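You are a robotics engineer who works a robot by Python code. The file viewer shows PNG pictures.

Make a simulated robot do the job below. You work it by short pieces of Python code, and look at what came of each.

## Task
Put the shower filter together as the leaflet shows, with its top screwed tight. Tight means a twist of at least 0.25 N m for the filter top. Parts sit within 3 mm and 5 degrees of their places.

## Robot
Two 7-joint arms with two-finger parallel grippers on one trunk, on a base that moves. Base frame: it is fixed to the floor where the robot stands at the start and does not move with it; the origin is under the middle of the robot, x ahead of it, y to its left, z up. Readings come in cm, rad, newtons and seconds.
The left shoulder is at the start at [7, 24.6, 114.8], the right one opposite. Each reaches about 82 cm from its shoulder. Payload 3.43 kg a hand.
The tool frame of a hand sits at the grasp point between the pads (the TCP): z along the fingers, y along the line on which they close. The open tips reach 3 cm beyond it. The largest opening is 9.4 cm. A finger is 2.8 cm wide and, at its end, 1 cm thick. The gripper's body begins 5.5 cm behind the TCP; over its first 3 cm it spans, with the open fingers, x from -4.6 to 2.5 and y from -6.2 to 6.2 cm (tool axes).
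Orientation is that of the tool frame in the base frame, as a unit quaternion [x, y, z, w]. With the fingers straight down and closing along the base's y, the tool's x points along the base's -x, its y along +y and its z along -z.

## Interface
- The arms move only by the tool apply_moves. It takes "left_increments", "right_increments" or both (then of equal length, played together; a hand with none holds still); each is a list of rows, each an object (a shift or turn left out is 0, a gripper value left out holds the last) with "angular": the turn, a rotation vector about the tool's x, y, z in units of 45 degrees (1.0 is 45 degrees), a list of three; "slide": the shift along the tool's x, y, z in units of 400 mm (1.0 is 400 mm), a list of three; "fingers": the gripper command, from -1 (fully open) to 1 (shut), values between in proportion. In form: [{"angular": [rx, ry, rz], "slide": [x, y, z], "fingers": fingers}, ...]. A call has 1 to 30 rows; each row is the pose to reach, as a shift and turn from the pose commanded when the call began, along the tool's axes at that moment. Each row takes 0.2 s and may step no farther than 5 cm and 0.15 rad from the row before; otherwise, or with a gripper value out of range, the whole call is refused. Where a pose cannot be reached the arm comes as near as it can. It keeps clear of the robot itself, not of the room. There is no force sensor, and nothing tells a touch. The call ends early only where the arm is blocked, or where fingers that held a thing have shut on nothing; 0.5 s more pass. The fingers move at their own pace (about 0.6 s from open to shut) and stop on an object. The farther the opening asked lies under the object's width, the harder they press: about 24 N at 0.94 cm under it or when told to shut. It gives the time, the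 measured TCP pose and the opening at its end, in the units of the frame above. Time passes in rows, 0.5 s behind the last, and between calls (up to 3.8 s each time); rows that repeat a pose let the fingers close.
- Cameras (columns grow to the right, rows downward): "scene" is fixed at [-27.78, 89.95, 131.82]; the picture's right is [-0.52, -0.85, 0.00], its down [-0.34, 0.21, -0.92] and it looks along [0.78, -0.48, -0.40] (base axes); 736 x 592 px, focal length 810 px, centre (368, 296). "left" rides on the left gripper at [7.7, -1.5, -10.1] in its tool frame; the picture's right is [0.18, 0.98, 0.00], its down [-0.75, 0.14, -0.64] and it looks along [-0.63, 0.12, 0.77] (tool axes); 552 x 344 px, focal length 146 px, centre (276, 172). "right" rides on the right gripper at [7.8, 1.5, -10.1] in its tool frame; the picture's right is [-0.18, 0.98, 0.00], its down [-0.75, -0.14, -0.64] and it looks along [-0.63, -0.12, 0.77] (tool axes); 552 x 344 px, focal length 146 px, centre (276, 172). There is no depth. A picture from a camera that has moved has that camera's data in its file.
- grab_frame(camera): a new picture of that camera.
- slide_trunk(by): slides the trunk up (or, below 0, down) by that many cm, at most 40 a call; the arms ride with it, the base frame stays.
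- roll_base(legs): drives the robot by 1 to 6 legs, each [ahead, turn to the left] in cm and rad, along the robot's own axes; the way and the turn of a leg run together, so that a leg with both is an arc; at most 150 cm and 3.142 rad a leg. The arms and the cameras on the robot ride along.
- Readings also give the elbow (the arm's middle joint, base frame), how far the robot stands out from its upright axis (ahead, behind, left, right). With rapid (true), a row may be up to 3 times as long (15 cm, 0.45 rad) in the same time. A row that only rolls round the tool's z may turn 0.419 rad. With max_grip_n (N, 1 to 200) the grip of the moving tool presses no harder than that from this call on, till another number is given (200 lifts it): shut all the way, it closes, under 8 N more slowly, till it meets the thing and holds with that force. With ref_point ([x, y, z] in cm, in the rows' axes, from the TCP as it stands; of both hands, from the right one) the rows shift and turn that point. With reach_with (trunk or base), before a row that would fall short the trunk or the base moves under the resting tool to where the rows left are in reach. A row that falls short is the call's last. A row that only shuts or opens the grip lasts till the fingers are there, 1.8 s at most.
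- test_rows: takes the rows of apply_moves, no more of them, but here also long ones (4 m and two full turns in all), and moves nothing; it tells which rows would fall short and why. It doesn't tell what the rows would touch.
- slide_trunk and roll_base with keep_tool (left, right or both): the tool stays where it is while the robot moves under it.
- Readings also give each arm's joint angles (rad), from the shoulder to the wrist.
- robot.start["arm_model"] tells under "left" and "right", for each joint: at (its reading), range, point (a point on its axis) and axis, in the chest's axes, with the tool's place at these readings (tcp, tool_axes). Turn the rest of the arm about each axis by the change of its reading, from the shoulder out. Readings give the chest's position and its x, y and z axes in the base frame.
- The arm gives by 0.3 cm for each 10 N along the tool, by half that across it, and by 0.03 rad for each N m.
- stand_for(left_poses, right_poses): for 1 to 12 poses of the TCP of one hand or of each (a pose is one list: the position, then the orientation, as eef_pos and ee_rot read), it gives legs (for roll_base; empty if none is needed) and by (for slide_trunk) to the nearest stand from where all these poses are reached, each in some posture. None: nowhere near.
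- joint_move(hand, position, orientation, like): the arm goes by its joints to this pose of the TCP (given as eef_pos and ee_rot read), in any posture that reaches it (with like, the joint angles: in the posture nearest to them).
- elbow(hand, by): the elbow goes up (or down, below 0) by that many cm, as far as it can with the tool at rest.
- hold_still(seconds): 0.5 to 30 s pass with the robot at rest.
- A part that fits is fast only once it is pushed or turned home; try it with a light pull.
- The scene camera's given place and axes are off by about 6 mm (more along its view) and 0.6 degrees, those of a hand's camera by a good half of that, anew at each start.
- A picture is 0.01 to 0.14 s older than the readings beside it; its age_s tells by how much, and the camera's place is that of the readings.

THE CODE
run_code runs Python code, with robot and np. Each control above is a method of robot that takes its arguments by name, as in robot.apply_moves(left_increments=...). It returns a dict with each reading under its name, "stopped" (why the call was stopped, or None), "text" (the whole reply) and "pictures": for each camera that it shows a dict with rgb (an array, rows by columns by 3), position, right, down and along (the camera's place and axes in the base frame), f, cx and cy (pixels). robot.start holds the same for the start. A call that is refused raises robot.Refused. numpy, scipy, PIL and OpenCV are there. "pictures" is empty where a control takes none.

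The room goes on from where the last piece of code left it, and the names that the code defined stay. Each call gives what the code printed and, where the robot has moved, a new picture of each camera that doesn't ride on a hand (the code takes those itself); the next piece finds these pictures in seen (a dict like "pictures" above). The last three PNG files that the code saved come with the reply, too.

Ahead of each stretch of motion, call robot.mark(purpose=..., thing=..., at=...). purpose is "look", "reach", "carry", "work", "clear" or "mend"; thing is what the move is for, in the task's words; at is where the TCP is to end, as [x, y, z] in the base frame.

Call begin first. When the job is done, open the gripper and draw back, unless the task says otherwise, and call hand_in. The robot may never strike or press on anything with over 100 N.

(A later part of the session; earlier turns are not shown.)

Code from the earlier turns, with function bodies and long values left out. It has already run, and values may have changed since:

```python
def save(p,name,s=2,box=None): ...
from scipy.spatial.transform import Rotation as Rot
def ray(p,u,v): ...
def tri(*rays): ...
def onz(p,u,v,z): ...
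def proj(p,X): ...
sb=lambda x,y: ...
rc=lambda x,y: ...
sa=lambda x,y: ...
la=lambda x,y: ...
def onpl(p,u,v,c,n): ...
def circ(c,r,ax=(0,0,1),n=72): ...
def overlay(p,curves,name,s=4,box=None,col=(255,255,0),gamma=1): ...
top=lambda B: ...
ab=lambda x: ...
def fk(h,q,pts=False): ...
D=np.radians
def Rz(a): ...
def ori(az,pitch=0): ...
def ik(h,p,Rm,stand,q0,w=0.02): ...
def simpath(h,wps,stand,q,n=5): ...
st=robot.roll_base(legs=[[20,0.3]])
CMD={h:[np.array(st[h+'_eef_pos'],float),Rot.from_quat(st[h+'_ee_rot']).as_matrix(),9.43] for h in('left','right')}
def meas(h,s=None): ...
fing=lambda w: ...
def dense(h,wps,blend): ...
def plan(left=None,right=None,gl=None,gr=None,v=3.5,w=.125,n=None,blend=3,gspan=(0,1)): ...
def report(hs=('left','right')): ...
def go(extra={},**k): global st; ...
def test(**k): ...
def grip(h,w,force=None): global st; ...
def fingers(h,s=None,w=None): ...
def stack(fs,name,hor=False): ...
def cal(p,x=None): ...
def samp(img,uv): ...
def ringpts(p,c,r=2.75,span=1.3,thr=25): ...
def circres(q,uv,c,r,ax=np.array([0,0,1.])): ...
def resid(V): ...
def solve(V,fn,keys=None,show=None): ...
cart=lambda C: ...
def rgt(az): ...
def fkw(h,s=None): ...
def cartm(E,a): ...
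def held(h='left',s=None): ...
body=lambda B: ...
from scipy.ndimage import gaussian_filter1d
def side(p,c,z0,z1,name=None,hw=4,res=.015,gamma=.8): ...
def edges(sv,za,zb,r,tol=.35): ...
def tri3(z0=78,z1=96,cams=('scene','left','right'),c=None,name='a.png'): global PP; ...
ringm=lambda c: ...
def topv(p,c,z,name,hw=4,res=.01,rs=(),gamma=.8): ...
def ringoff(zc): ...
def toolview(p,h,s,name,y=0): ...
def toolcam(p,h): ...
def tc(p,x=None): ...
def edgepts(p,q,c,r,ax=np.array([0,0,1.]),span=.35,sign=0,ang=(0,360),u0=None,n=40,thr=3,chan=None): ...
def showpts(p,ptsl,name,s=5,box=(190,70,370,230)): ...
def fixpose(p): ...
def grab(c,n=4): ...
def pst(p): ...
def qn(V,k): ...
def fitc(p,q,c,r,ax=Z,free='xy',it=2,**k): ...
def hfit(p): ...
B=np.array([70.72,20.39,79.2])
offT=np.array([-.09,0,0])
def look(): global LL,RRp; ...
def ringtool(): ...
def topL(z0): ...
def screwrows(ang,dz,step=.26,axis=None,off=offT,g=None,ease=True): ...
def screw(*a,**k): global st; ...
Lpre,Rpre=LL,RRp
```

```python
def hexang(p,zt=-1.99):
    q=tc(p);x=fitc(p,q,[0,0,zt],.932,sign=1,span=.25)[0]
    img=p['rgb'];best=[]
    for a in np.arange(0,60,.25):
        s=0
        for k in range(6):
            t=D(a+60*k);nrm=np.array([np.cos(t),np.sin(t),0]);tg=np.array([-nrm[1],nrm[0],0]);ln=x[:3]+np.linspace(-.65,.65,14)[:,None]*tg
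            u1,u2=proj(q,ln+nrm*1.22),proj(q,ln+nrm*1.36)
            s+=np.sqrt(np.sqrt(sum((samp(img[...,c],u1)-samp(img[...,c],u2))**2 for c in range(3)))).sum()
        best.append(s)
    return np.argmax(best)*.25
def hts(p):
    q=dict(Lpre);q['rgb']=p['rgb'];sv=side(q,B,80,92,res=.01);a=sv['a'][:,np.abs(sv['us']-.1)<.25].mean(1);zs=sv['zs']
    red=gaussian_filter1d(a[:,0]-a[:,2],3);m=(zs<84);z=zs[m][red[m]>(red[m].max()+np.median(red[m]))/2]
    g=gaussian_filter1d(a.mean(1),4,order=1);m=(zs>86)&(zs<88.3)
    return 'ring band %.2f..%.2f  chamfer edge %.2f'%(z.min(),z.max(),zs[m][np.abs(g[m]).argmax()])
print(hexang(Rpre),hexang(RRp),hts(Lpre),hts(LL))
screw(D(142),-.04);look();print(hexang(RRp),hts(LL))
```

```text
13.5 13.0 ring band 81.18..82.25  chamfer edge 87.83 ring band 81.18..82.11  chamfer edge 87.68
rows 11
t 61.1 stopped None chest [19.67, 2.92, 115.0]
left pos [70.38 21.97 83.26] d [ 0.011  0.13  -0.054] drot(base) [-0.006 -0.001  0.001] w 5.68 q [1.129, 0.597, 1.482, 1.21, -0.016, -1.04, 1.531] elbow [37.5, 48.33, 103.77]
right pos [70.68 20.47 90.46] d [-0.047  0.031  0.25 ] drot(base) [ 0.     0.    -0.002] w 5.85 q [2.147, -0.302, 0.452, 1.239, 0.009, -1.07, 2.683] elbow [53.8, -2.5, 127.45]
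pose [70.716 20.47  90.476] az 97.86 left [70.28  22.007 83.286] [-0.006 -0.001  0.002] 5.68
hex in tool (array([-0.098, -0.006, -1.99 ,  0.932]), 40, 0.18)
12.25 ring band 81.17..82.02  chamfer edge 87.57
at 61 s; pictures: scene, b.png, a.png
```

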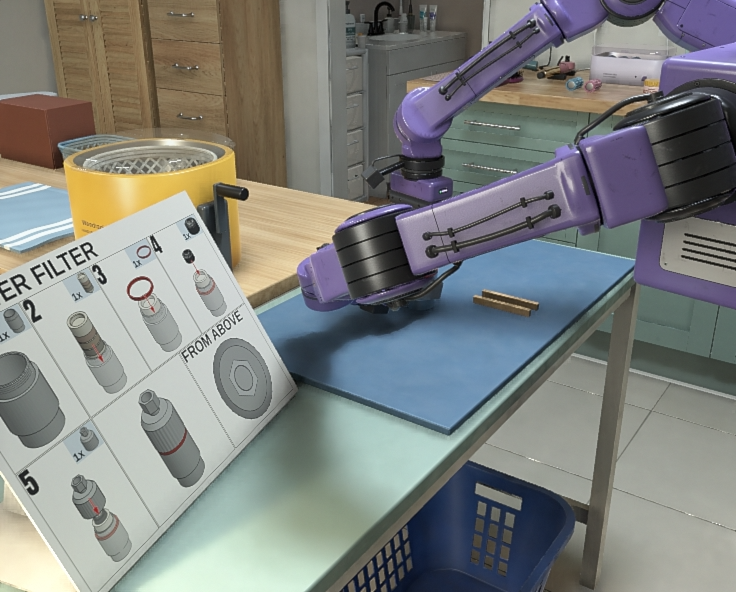

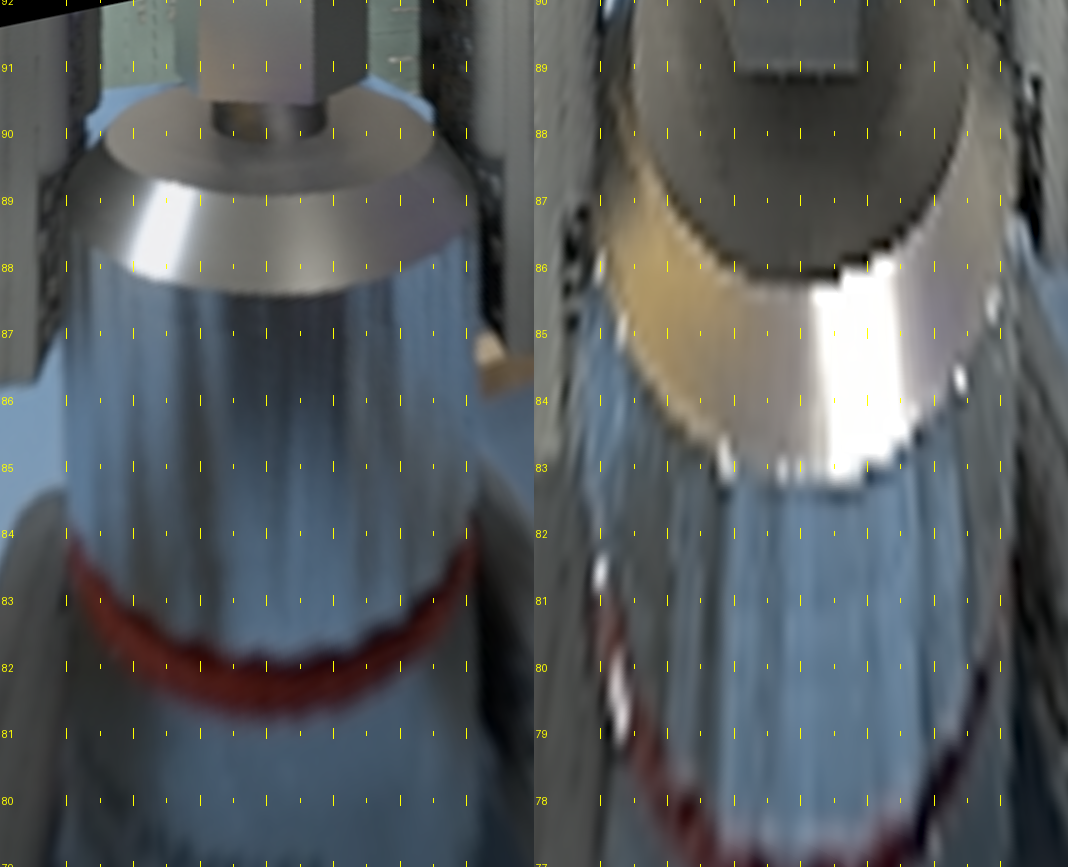

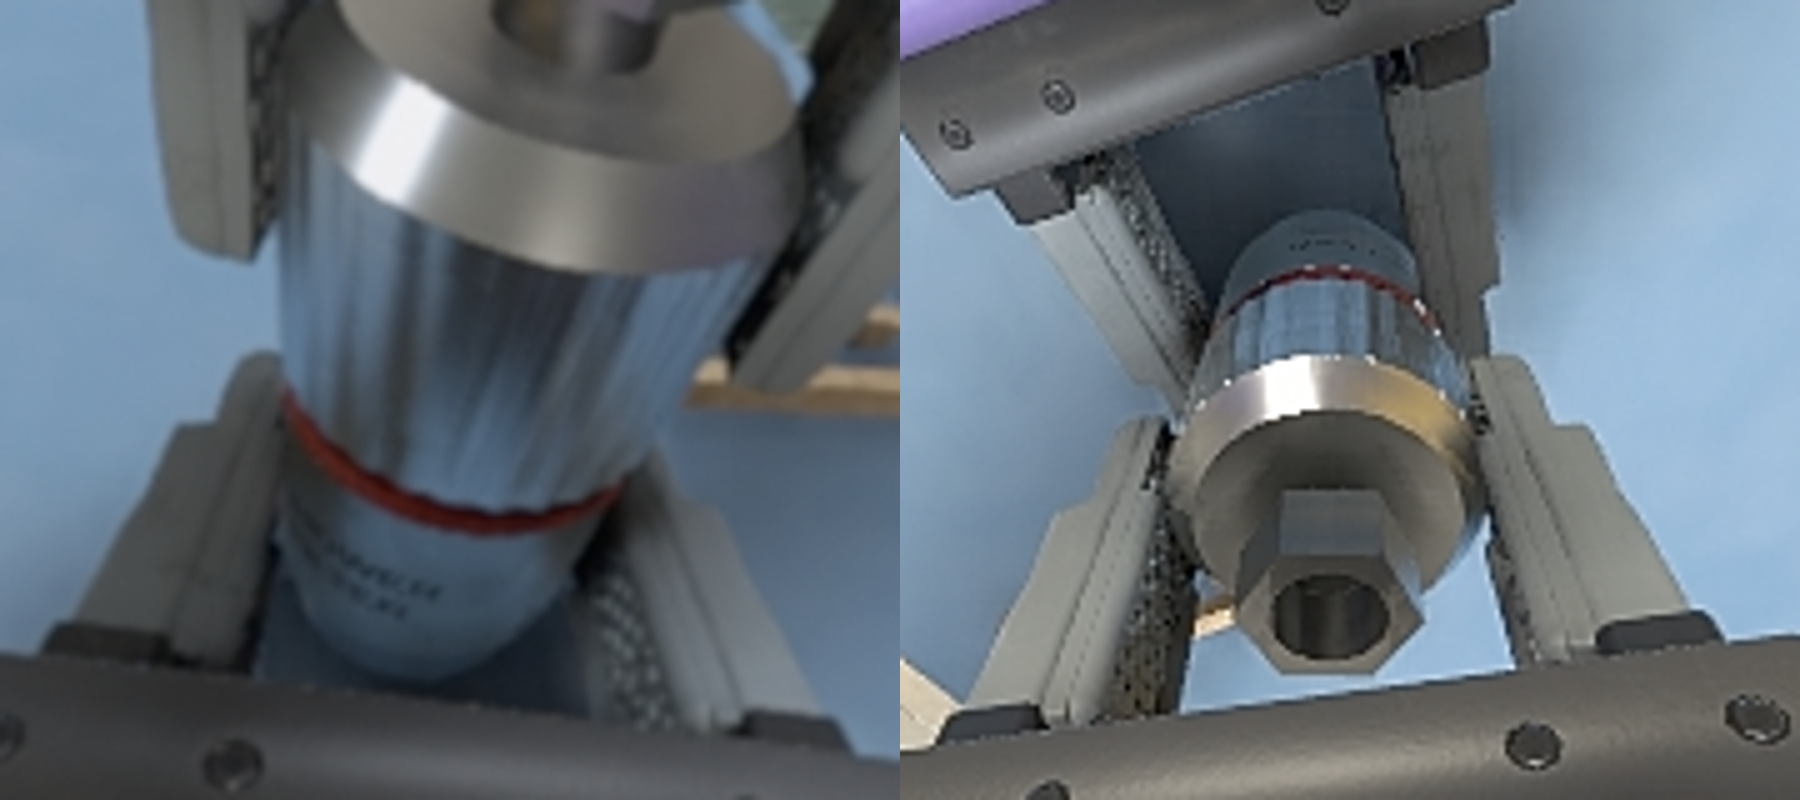

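```python
O=np.zeros(3);AX=(70.75,20.38)
def regrip(ang,dz,w=5.25):
    global st
    rows,end=screwrows(-ang,dz,step=.41,axis=AX,off=O,g=7.2)
    # the first row opens the fingers and takes the press off
    first={'fingers':fing(7.2),'slide':[0,0,-dz/40]}
    for r in rows:r['slide'][2]=-dz/40
    st=robot.apply_moves(right_increments=[first]+rows);CMD['right']=end;report(['right'])
    if st['stopped']:print(st['text']);return False
    p=grab('right',2);print('hex in tool',fitc(p,tc(p),[0,0,-1.99],.932,sign=1,span=.3),hts(grab('left',2)))
    grip('right',w);return True
if regrip(D(315),.15):
    a0=hexang(grab('right'));print('hex angle',a0)
    screw(D(200),-.2,off=O,step=.3);look();print(hexang(RRp),hts(LL))
```

```text
t 64.7 stopped None chest [19.63, 2.84, 114.71]
right pos [70.65 20.48 90.46] d [-0.1  0.1  0.1] drot(base) [-0.003  0.001 -0.   ] w 7.23 q [1.564, 0.143, 1.417, 1.239, -1.002, -1.712, -2.157] elbow [61.81, -11.44, 114.13]
hex in tool (array([-0.132,  0.089, -1.99 ,  0.932]), 40, 0.39) ring band 81.17..82.02  chamfer edge 87.57
t 65.2 stopped None chest [19.64, 2.83, 114.71]
right pos [70.71 20.48 90.44] d [-0.04  0.1   0.08] drot(base) [-0.001  0.002 -0.   ] w 5.83 q [1.566, 0.145, 1.415, 1.241, -1.005, -1.709, -2.159] elbow [61.81, -11.44, 114.13]
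hex angle 28.75
rows 13
t 68.3 stopped None chest [19.6, 2.85, 114.76]
left pos [70.37 21.97 83.26] d [ 0.001  0.13  -0.054] drot(base) [-0.008 -0.002  0.003] w 5.68 q [1.129, 0.599, 1.484, 1.211, -0.016, -1.04, 1.531] elbow [37.02, 48.32, 103.73]
right pos [70.6  20.37 90.32] d [-0.15 -0.01  0.16] drot(base) [-0.002  0.001 -0.006] w 5.83 q [1.955, -0.044, 0.829, 1.244, -0.529, -1.253, 1.021] elbow [59.07, -7.45, 123.79]
pose [70.67  20.363 90.275] az -147.37 left [70.28  22.005 83.219] [-0.008 -0.002  0.003] 5.68
hex in tool (array([-0.11 , -0.013, -1.99 ,  0.932]), 40, 0.38)
27.5 ring band 81.15..81.87  chamfer edge 87.38
at 68 s; pictures: scene, b.png, a.png
```

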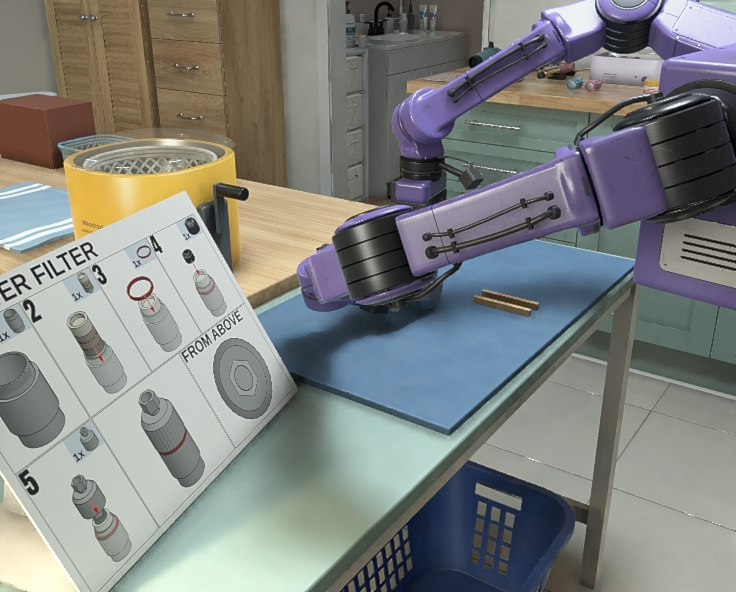

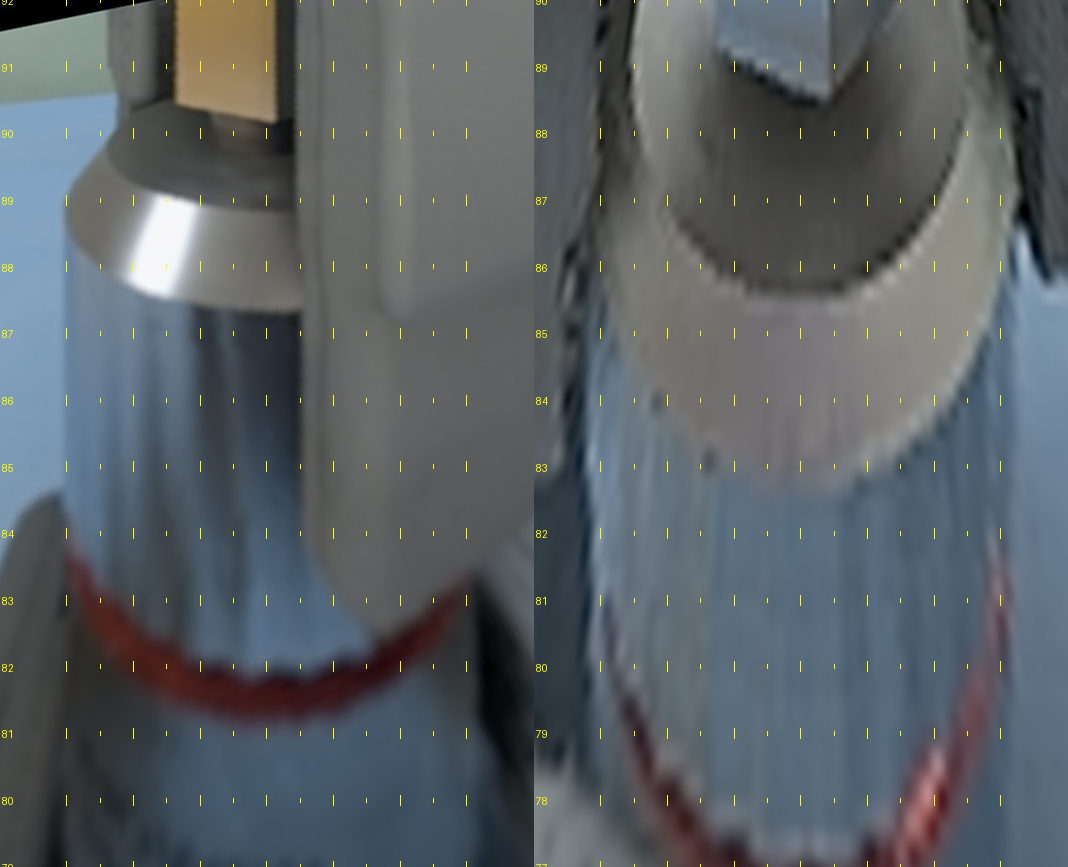

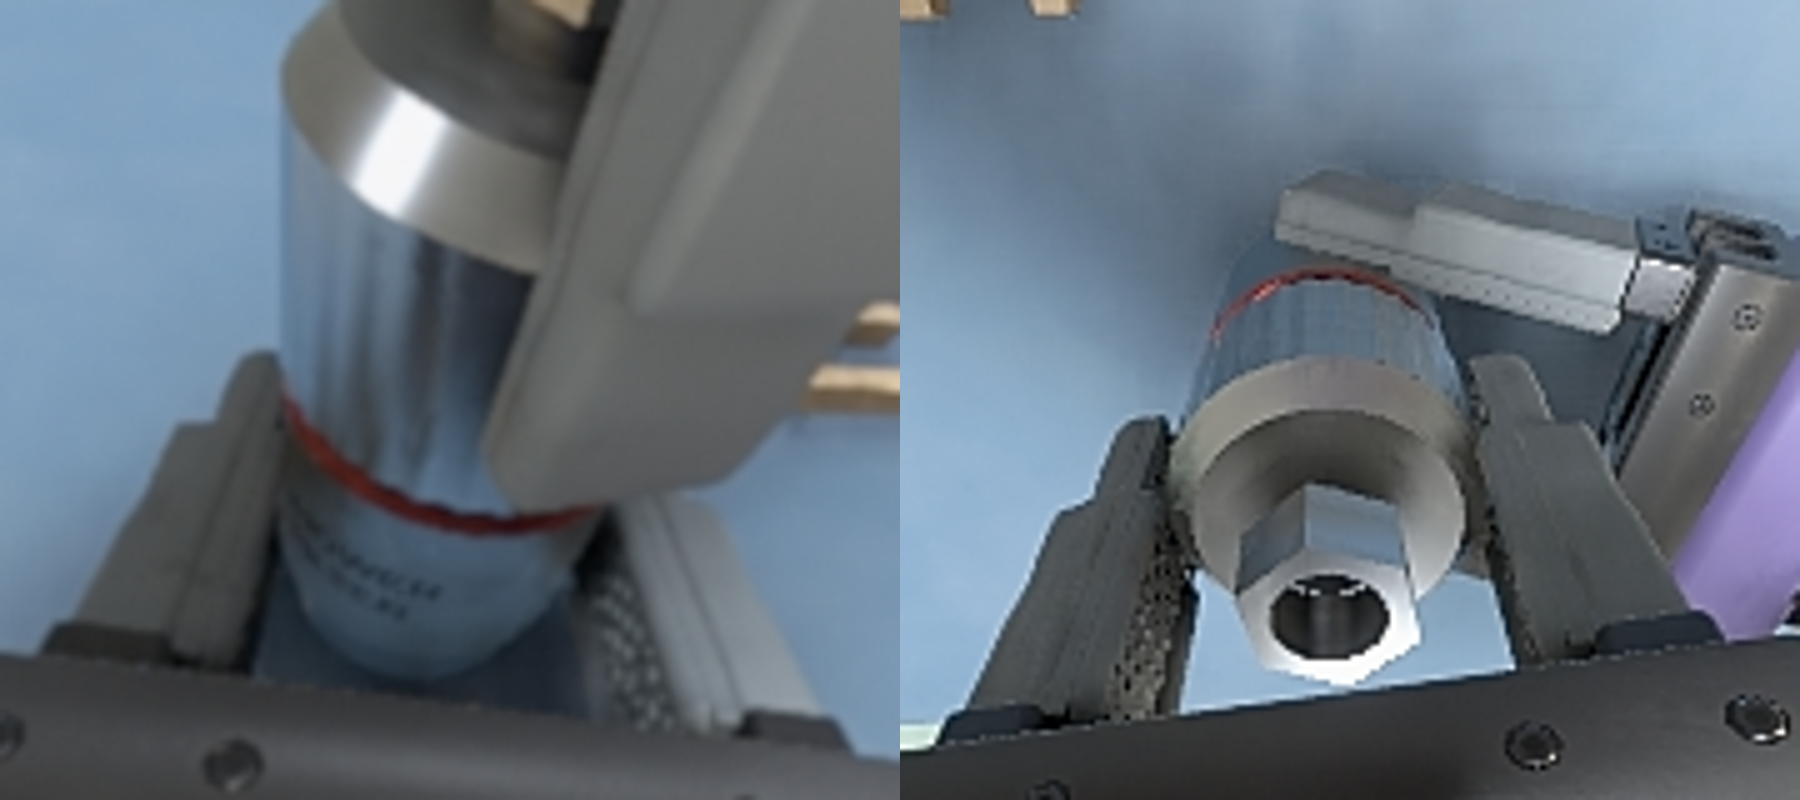

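```python
print(robot.test_rows(right_increments=screwrows(D(115),-.06,off=O,step=.3)[0])['text'])
screw(D(115),-.06,off=O,step=.3);look();print(hexang(RRp),hts(LL))
```

```text
every row is in reach
rows 8
t 70.3 stopped None chest [19.63, 2.83, 114.72]
left pos [70.38 21.96 83.26] d [ 0.011  0.12  -0.054] drot(base) [-0.006 -0.002  0.005] w 5.68 q [1.133, 0.6, 1.482, 1.213, -0.017, -1.04, 1.532] elbow [37.02, 48.32, 103.73]
right pos [70.69 20.49 90.25] d [-0.06  0.11  0.15] drot(base) [-0.002  0.001  0.   ] w 5.84 q [2.143, -0.298, 0.459, 1.241, -0.007, -1.07, 2.686] elbow [53.91, -1.77, 127.43]
pose [70.666 20.422 90.223] az 98.15 left [70.31  22.005 83.243] [-0.006 -0.002  0.003] 5.68
hex in tool (array([-0.119, -0.006, -1.99 ,  0.932]), 40, 0.31)
26.75 ring band 81.12..81.77  chamfer edge 87.28
at 70 s; pictures: scene, b.png, a.png
```

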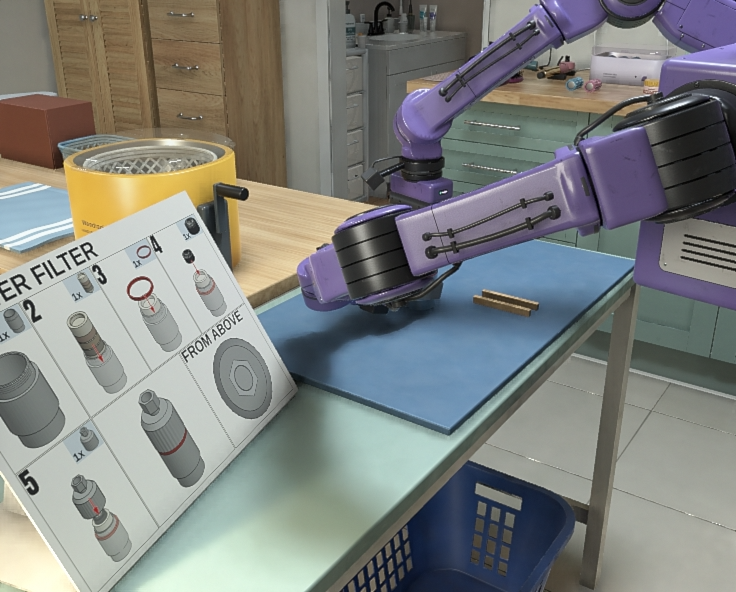

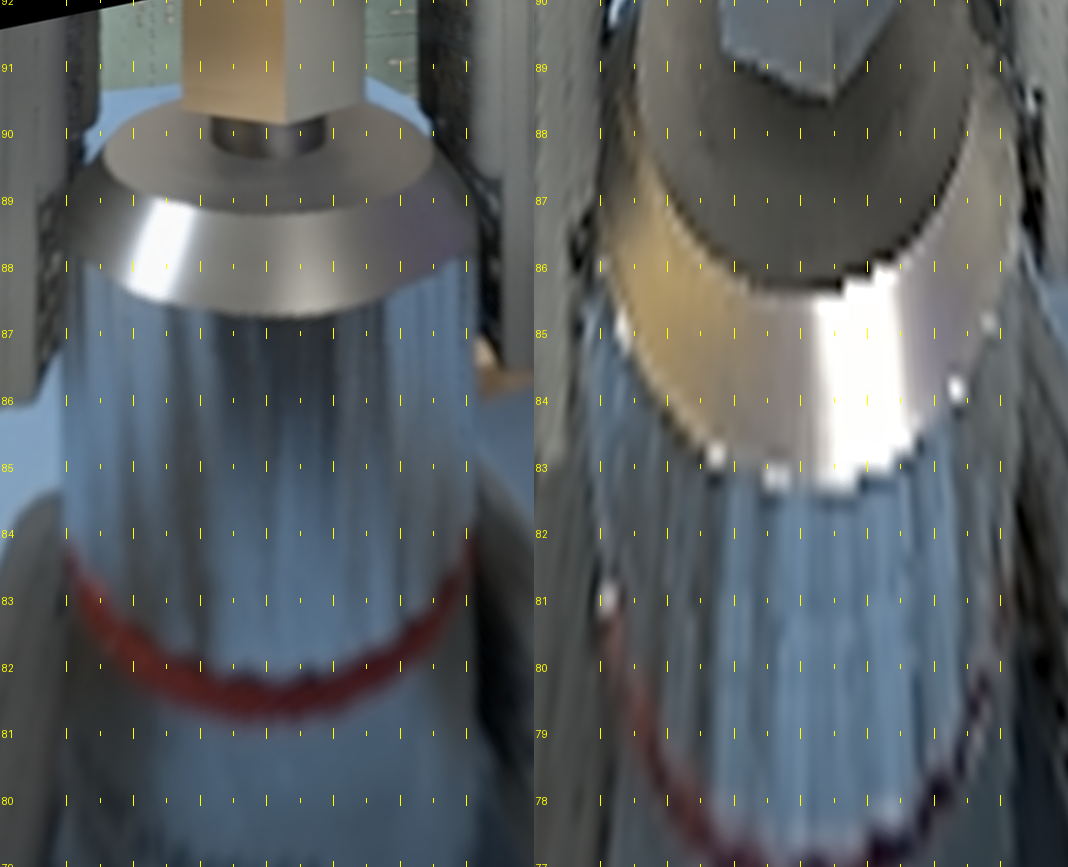

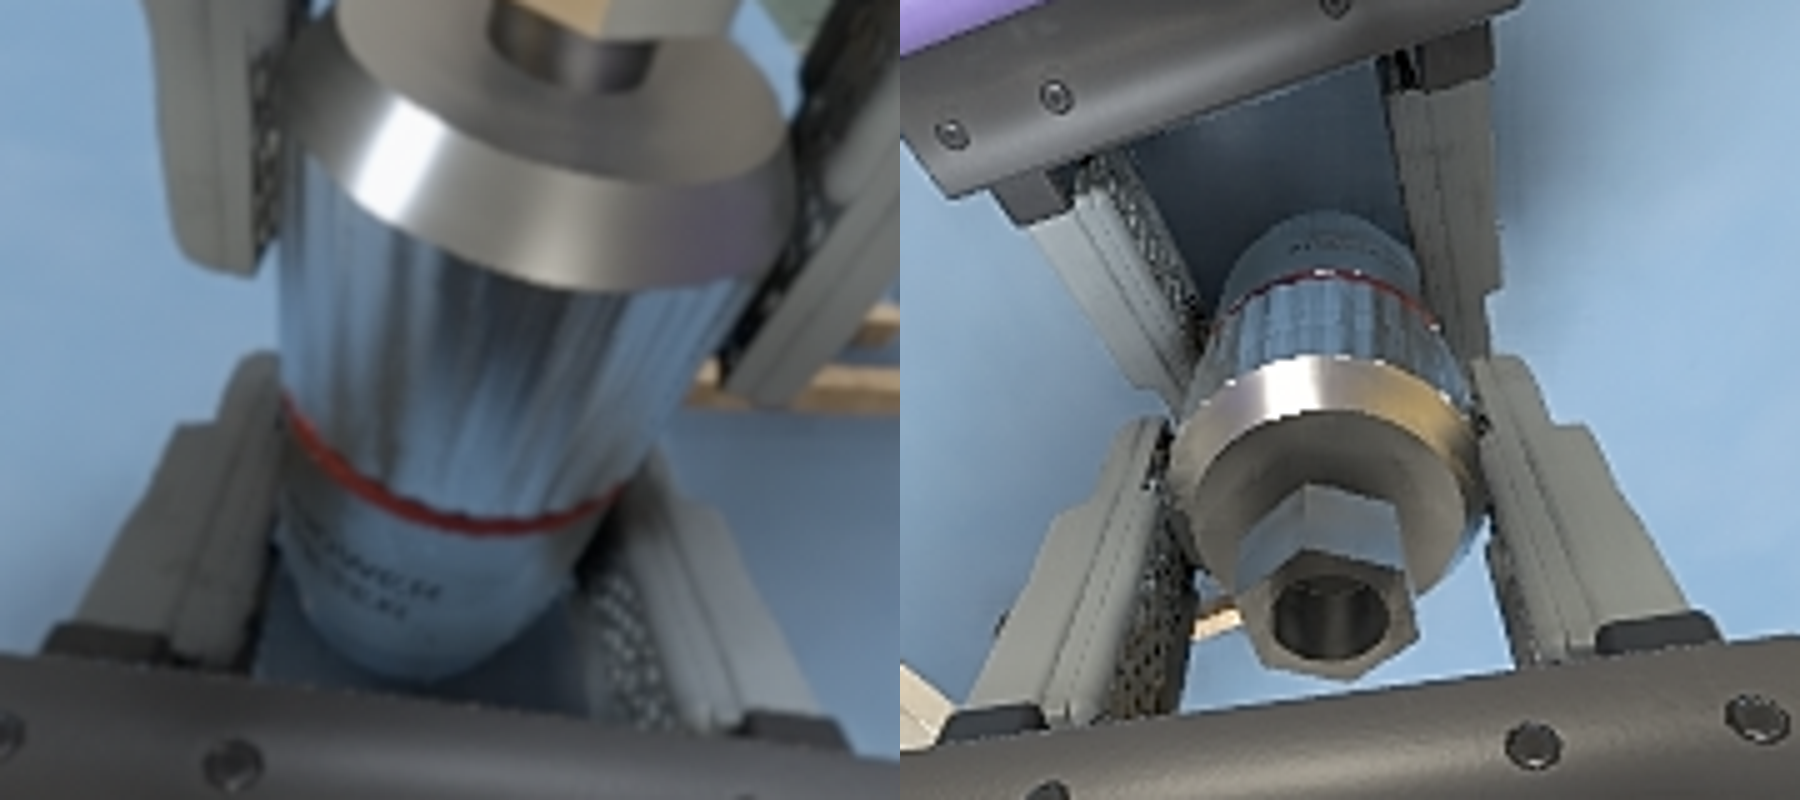

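```python
def lag():
    p=grab('right',2);return Rot.from_matrix(p['pose'][1]@CMD['right'][1].T).as_rotvec()[2],p
if regrip(D(315),.05):
    a0=hexang(grab('right'));print('hex angle',a0);tot=0
    for stp in (100,55,55,55,50):
        screw(D(stp),-.2*stp/360-(.04 if tot==0 else 0),off=O,step=.24);tot+=stp
        lg,p=lag();a=hexang(p);sl=(a0-a+5)%60-5;a0=a
        print('>>> total',tot,'lag %.4f'%lg,'slip',sl,hts(grab('left',2)))
        if lg>.006 or abs(sl)>2.5 or st['stopped']:break
    look()
```

```text
t 74.2 stopped None chest [19.61, 2.83, 114.74]
right pos [70.68 20.52 90.21] d [-0.07  0.14  0.06] drot(base) [-0.002 -0.001 -0.   ] w 7.25 q [1.562, 0.143, 1.414, 1.237, -1.007, -1.703, -2.161] elbow [61.71, -11.57, 114.01]
hex in tool (array([-0.156,  0.031, -1.99 ,  0.932]), 40, 0.67) ring band 81.12..81.76  chamfer edge 87.29
t 74.7 stopped None chest [19.62, 2.83, 114.74]
right pos [70.69 20.46 90.21] d [-0.06  0.08  0.06] drot(base) [-0.002 -0.001 -0.   ] w 5.81 q [1.562, 0.145, 1.412, 1.241, -1.009, -1.702, -2.161] elbow [61.66, -11.52, 114.15]
hex angle 41.5
rows 9
t 77.1 stopped None chest [19.64, 2.96, 114.92]
left pos [70.38 21.97 83.26] d [ 0.011  0.13  -0.054] drot(base) [-0.004 -0.001 -0.001] w 5.68 q [1.131, 0.599, 1.484, 1.21, -0.017, -1.042, 1.532] elbow [37.02, 48.32, 103.73]
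right pos [70.7  20.38 90.04] d [-0.05   0.    -0.014] drot(base) [-0.001 -0.002  0.001] w 5.82 q [1.738, 0.094, 1.157, 1.243, -0.84, -1.494, -0.529] elbow [60.98, -10.42, 118.73]
>>> total 100 lag 0.0008 slip -1.25 ring band 81.09..81.74  chamfer edge 87.19
rows 5
t 78.5 stopped None chest [19.61, 2.97, 114.9]
left pos [70.39 21.97 83.26] d [ 0.021  0.13  -0.054] drot(base) [-0.006 -0.001  0.001] w 5.68 q [1.131, 0.597, 1.482, 1.208, -0.016, -1.044, 1.534] elbow [37.2, 48.15, 103.62]
right pos [70.7  20.38 90.01] d [-0.05   0.    -0.014] drot(base) [0.    0.    0.002] w 5.82 q [1.854, 0.03, 0.981, 1.241, -0.689, -1.356, 0.328] elbow [60.25, -8.83, 121.61]
>>> total 155 lag 0.0019 slip 0.75 ring band 81.08..81.70  chamfer edge 87.14
rows 5
t 80.5 stopped None chest [19.65, 2.97, 114.96]
left pos [70.39 21.97 83.26] d [ 0.021  0.13  -0.054] drot(base) [-0.004  0.001  0.002] w 5.69 q [1.131, 0.597, 1.482, 1.21, -0.017, -1.042, 1.534] elbow [37.54, 48.31, 103.88]
right pos [70.69 20.38 89.99] d [-0.06   0.    -0.003] drot(base) [ 0.002  0.    -0.003] w 5.82 q [1.96, -0.056, 0.808, 1.243, -0.511, -1.232, 1.173] elbow [58.58, -7.4, 123.98]
>>> total 210 lag -0.0011 slip -1.25 ring band 81.23..81.61  chamfer edge 86.83
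rows 5
t 81.9 stopped None chest [19.63, 2.98, 114.87]
left pos [70.42 21.99 83.26] d [ 0.051  0.15  -0.054] drot(base) [-0.005 -0.     0.001] w 5.68 q [1.131, 0.599, 1.484, 1.21, -0.016, -1.042, 1.534] elbow [37.54, 48.31, 103.88]
right pos [70.79 20.3  90.  ] d [ 0.04  -0.08   0.037] drot(base) [ 0.001  0.002 -0.003] w 5.82 q [2.061, -0.175, 0.623, 1.237, -0.267, -1.129, 1.976] elbow [56.46, -4.82, 125.91]
>>> total 265 lag -0.0014 slip 1.25 ring band 81.05..81.62  chamfer edge 87.05
rows 5
t 83.4 stopped None chest [19.7, 2.95, 114.71]
left pos [70.41 21.99 83.26] d [ 0.041  0.15  -0.054] drot(base) [-0.008 -0.002  0.003] w 5.68 q [1.131, 0.599, 1.484, 1.21, -0.016, -1.042, 1.532] elbow [37.11, 48.38, 103.78]
right pos [70.79 20.31 89.97] d [ 0.04  -0.07   0.035] drot(base) [-0.002  0.001 -0.005] w 5.82 q [2.133, -0.286, 0.473, 1.239, -0.035, -1.068, 2.707] elbow [54.26, -2.61, 127.27]
>>> total 315 lag -0.0047 slip 0.25 ring band 81.04..81.61  chamfer edge 87.01
pose [70.786 20.407 89.955] az 97.73 left [70.385 22.025 83.256] [-0.006 -0.002  0.003] 5.68
hex in tool (array([-0.112, -0.015, -1.99 ,  0.932]), 40, 0.45)
at 83 s; pictures: scene, b.png, a.png
```

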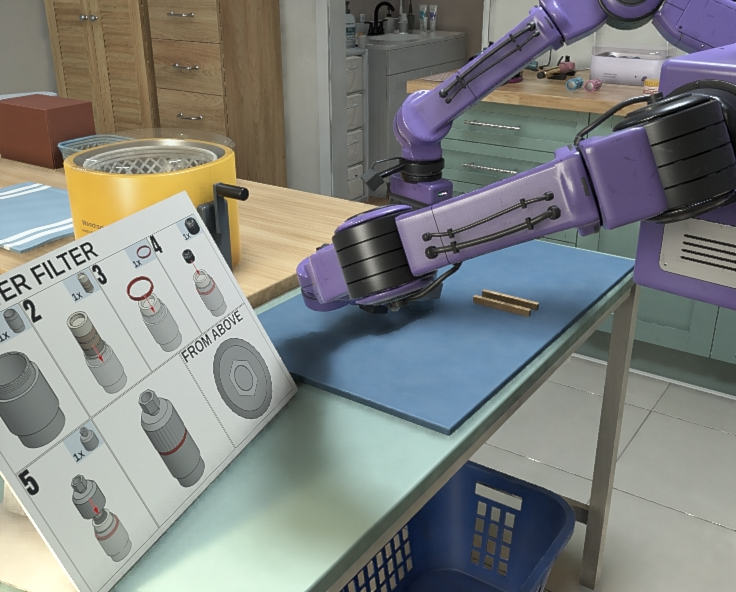

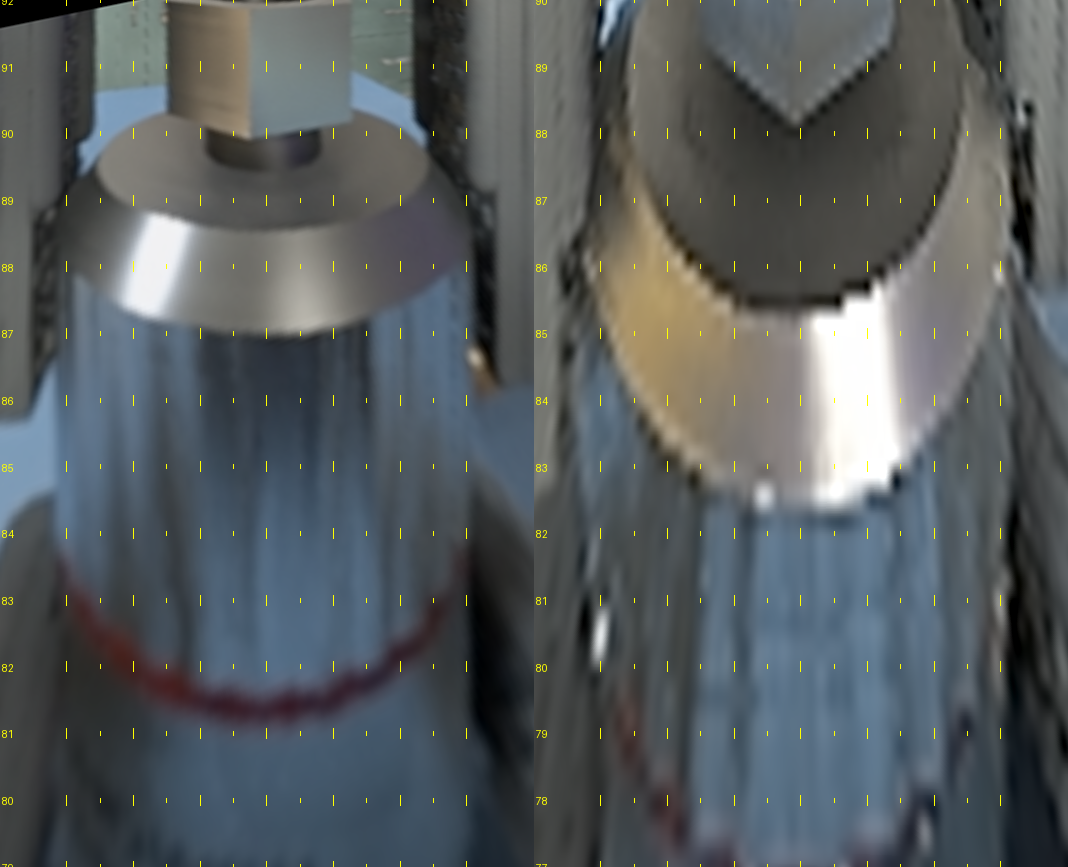

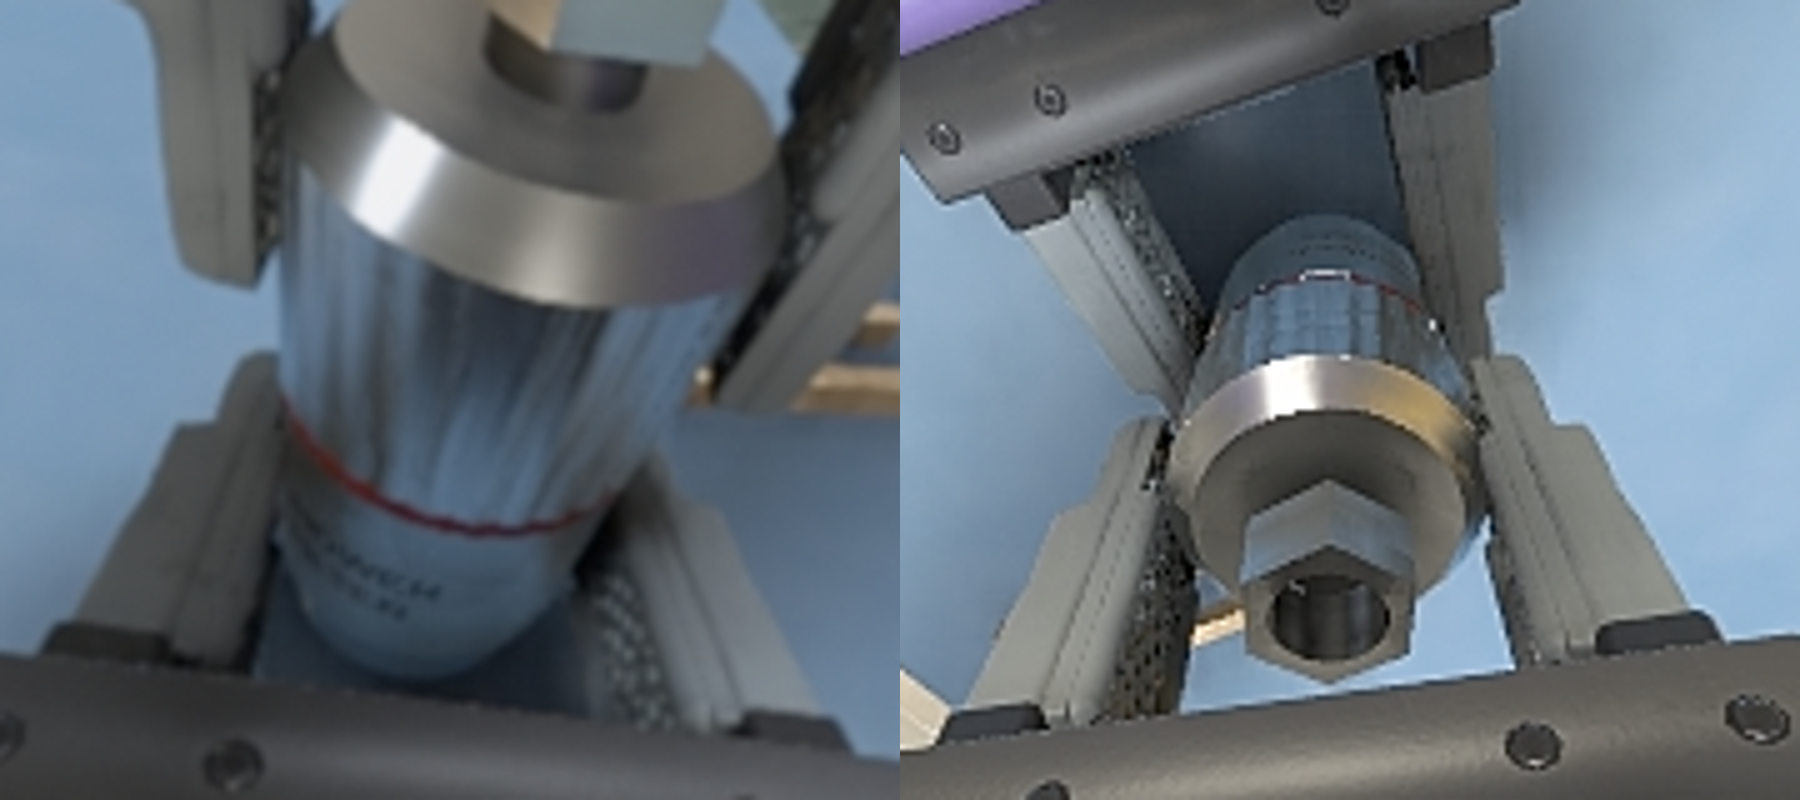

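```python
Lfree=LL
if regrip(D(270),.02):
    a0=hexang(grab('right'));print('hex angle',a0);tot=0
    for stp in (50,50,50,40,40,40):
        screw(D(stp),-.2*stp/360-(.05 if tot==0 else 0),off=O,step=.22);tot+=stp
        lg,p=lag();a=hexang(p);sl=(a0-a+5)%60-5;a0=a
        print('>>> total',tot,'lag %.4f'%lg,'slip',sl,hts(grab('left',2)))
        if lg>.006 or abs(sl)>2.5 or st['stopped']:break
    look()
```

```text
t 87.3 stopped None chest [19.62, 2.82, 114.91]
right pos [70.69 20.34 90.15] d [-0.06  -0.04   0.195] drot(base) [-0.     0.004  0.   ] w 7.22 q [1.635, 0.127, 1.304, 1.234, -0.937, -1.613, -1.426] elbow [61.62, -10.84, 115.89]
hex in tool (array([-0.003,  0.026, -1.99 ,  0.932]), 40, 0.21) ring band 83.08..84.00  chamfer edge 86.01
t 87.9 stopped None chest [19.61, 2.8, 114.91]
right pos [70.72 20.33 90.16] d [-0.03  -0.05   0.205] drot(base) [-0.     0.004  0.   ] w 5.81 q [1.635, 0.126, 1.304, 1.234, -0.937, -1.613, -1.426] elbow [61.62, -10.84, 115.89]
hex angle 11.75
rows 5
t 89.4 stopped None chest [19.72, 2.89, 114.95]
left pos [70.39 21.97 83.27] d [ 0.021  0.13  -0.044] drot(base) [-0.003 -0.004 -0.   ] w 5.68 q [1.133, 0.599, 1.482, 1.213, -0.019, -1.038, 1.531] elbow [37.44, 48.4, 103.9]
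right pos [70.7  20.41 90.17] d [-0.05   0.03   0.293] drot(base) [ 0.004  0.    -0.003] w 5.82 q [1.726, 0.105, 1.178, 1.248, -0.857, -1.503, -0.604] elbow [61.05, -10.46, 117.91]
>>> total 50 lag -0.0038 slip -0.5 ring band 81.01..81.59  chamfer edge 86.96
rows 5
t 90.8 stopped None chest [19.7, 2.94, 114.89]
left pos [70.39 21.98 83.26] d [ 0.021  0.14  -0.054] drot(base) [-0.004 -0.001 -0.001] w 5.68 q [1.133, 0.6, 1.482, 1.213, -0.017, -1.04, 1.534] elbow [37.37, 48.35, 103.9]
right pos [70.68 20.42 90.14] d [-0.07   0.04   0.291] drot(base) [ 0.004 -0.001 -0.002] w 5.82 q [1.827, 0.051, 1.028, 1.246, -0.735, -1.388, 0.185] elbow [60.37, -9.51, 120.87]
>>> total 100 lag 0.0002 slip 0.75 ring band 81.01..81.56  chamfer edge 86.92
rows 5
t 92.3 stopped None chest [19.66, 2.92, 114.95]
left pos [70.4  21.96 83.26] d [ 0.031  0.12  -0.054] drot(base) [-0.003 -0.002 -0.012] w 5.68 q [1.133, 0.59, 1.482, 1.196, -0.014, -1.063, 1.538] elbow [37.41, 48.44, 103.69]
right pos [70.64 20.46 89.87] d [-0.11   0.08   0.048] drot(base) [ 0.001 -0.002  0.018] w 5.86 q [1.925, -0.024, 0.867, 1.243, -0.581, -1.272, 0.941] elbow [58.91, -7.56, 123.28]
>>> total 150 lag 0.0161 slip 4.0 ring band 81.01..81.55  chamfer edge 86.89
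pose [70.701 20.471 89.976] az -141.08 left [70.347 22.027 83.319] [-0.004 -0.001 -0.011] 5.68
hex in tool (array([ 0.021, -0.005, -1.99 ,  0.932]), 40, 0.35)
at 92 s; pictures: scene, b.png, a.png
```

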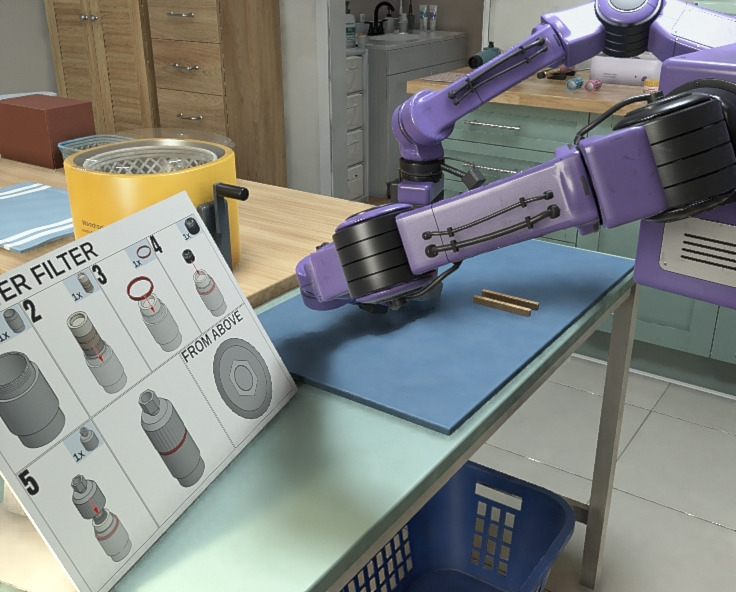

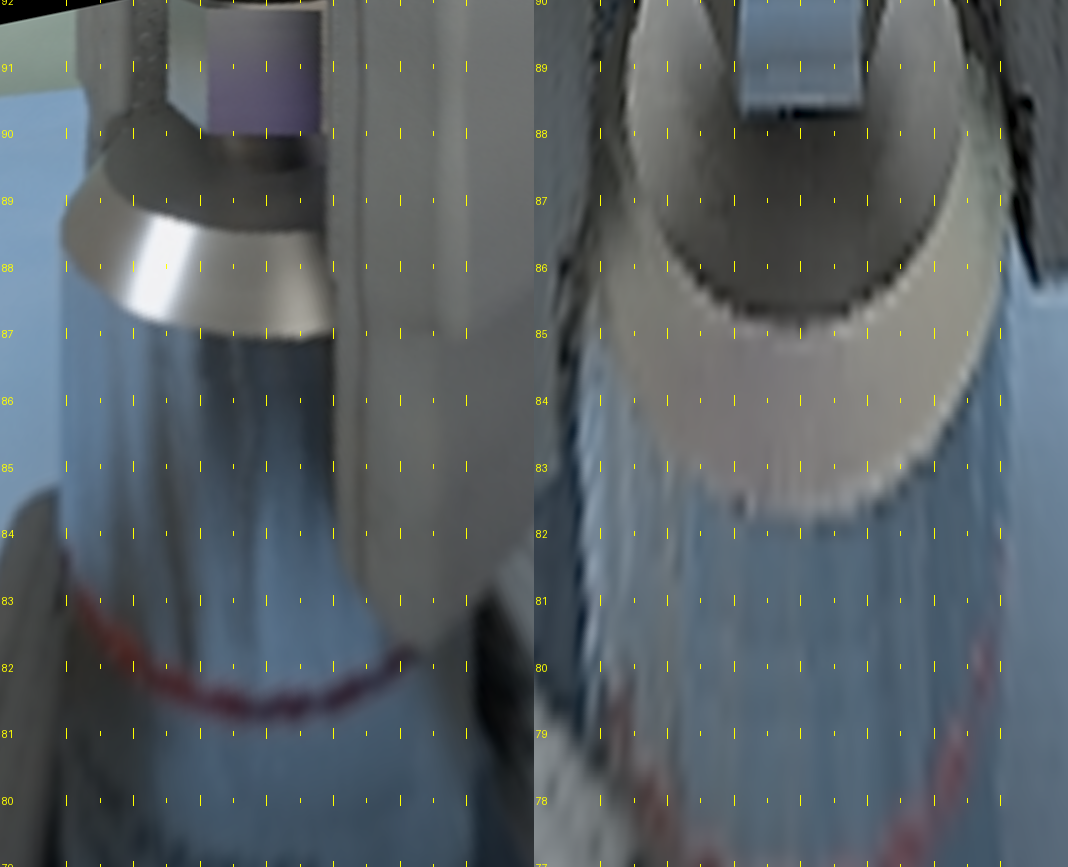

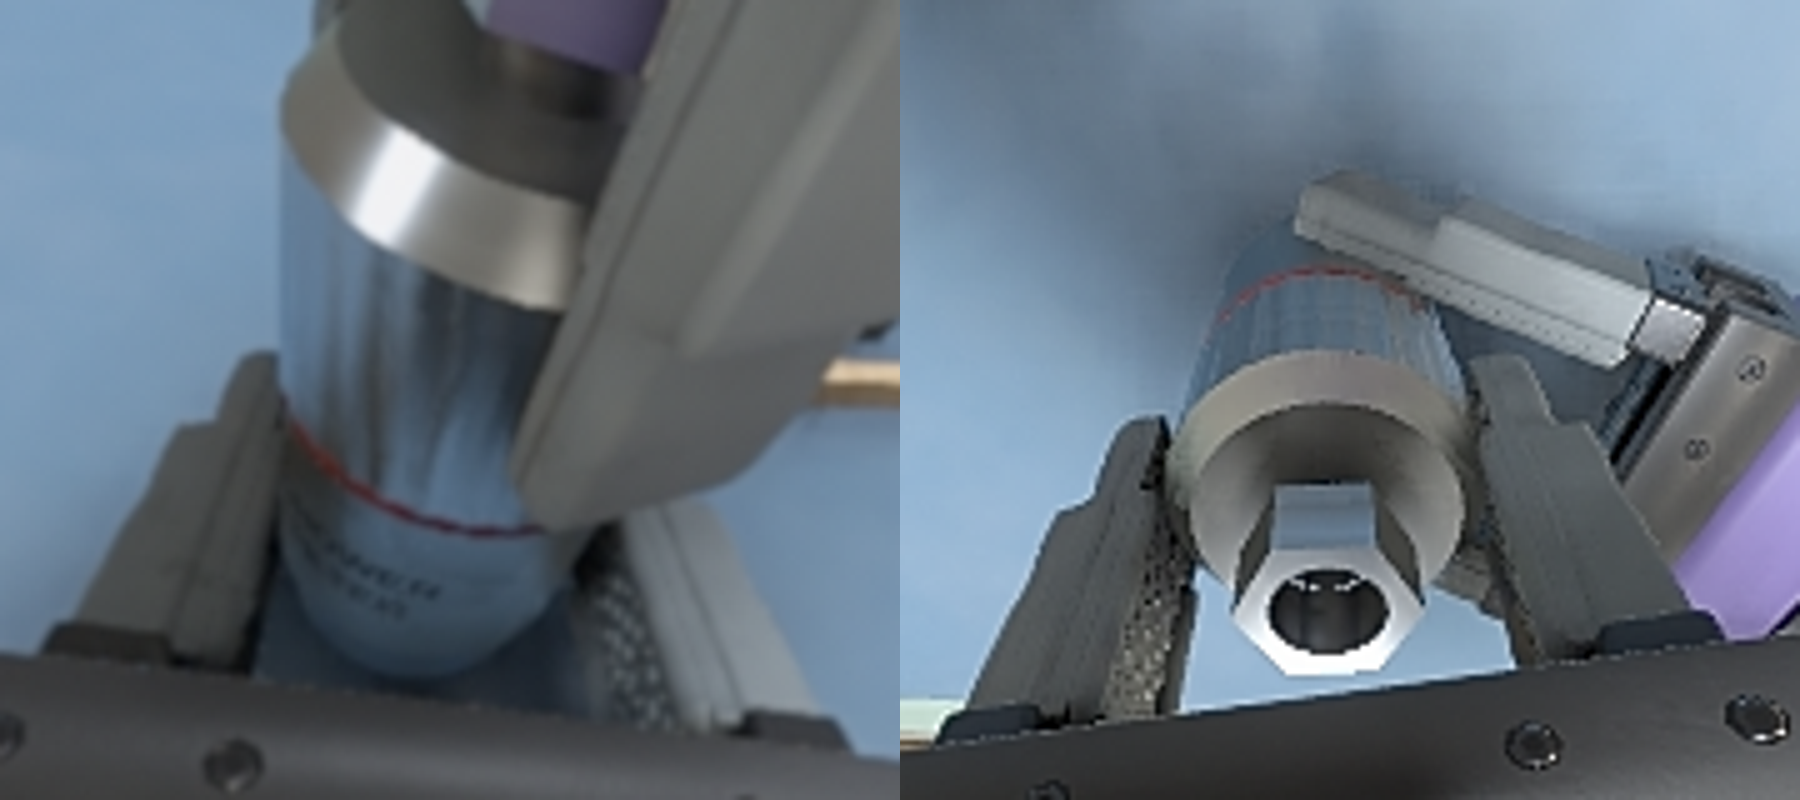

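```python
screw(-.026,.5,off=O)
look();print(hts(LL),hexang(RRp))
```

```text
rows 1
t 93.0 stopped None chest [19.68, 2.92, 114.94]
left pos [70.39 21.91 83.33] d [0.021 0.07  0.016] drot(base) [-0.005 -0.002  0.   ] w 5.68 q [1.133, 0.6, 1.482, 1.215, -0.019, -1.038, 1.532] elbow [37.47, 48.23, 103.82]
right pos [70.7  20.51 90.11] d [-0.05   0.13  -0.212] drot(base) [-0.001 -0.003  0.   ] w 5.84 q [1.929, -0.024, 0.867, 1.246, -0.579, -1.274, 0.934] elbow [59.09, -8.11, 123.4]
pose [70.737 20.473 90.093] az -140.55 left [70.326 21.959 83.397] [-0.005 -0.002  0.001] 5.68
hex in tool (array([ 0.032, -0.009, -1.99 ,  0.932]), 40, 0.44)
ring band 81.00..81.56  chamfer edge 86.89 7.5
at 93 s; pictures: scene, b.png, a.png
```

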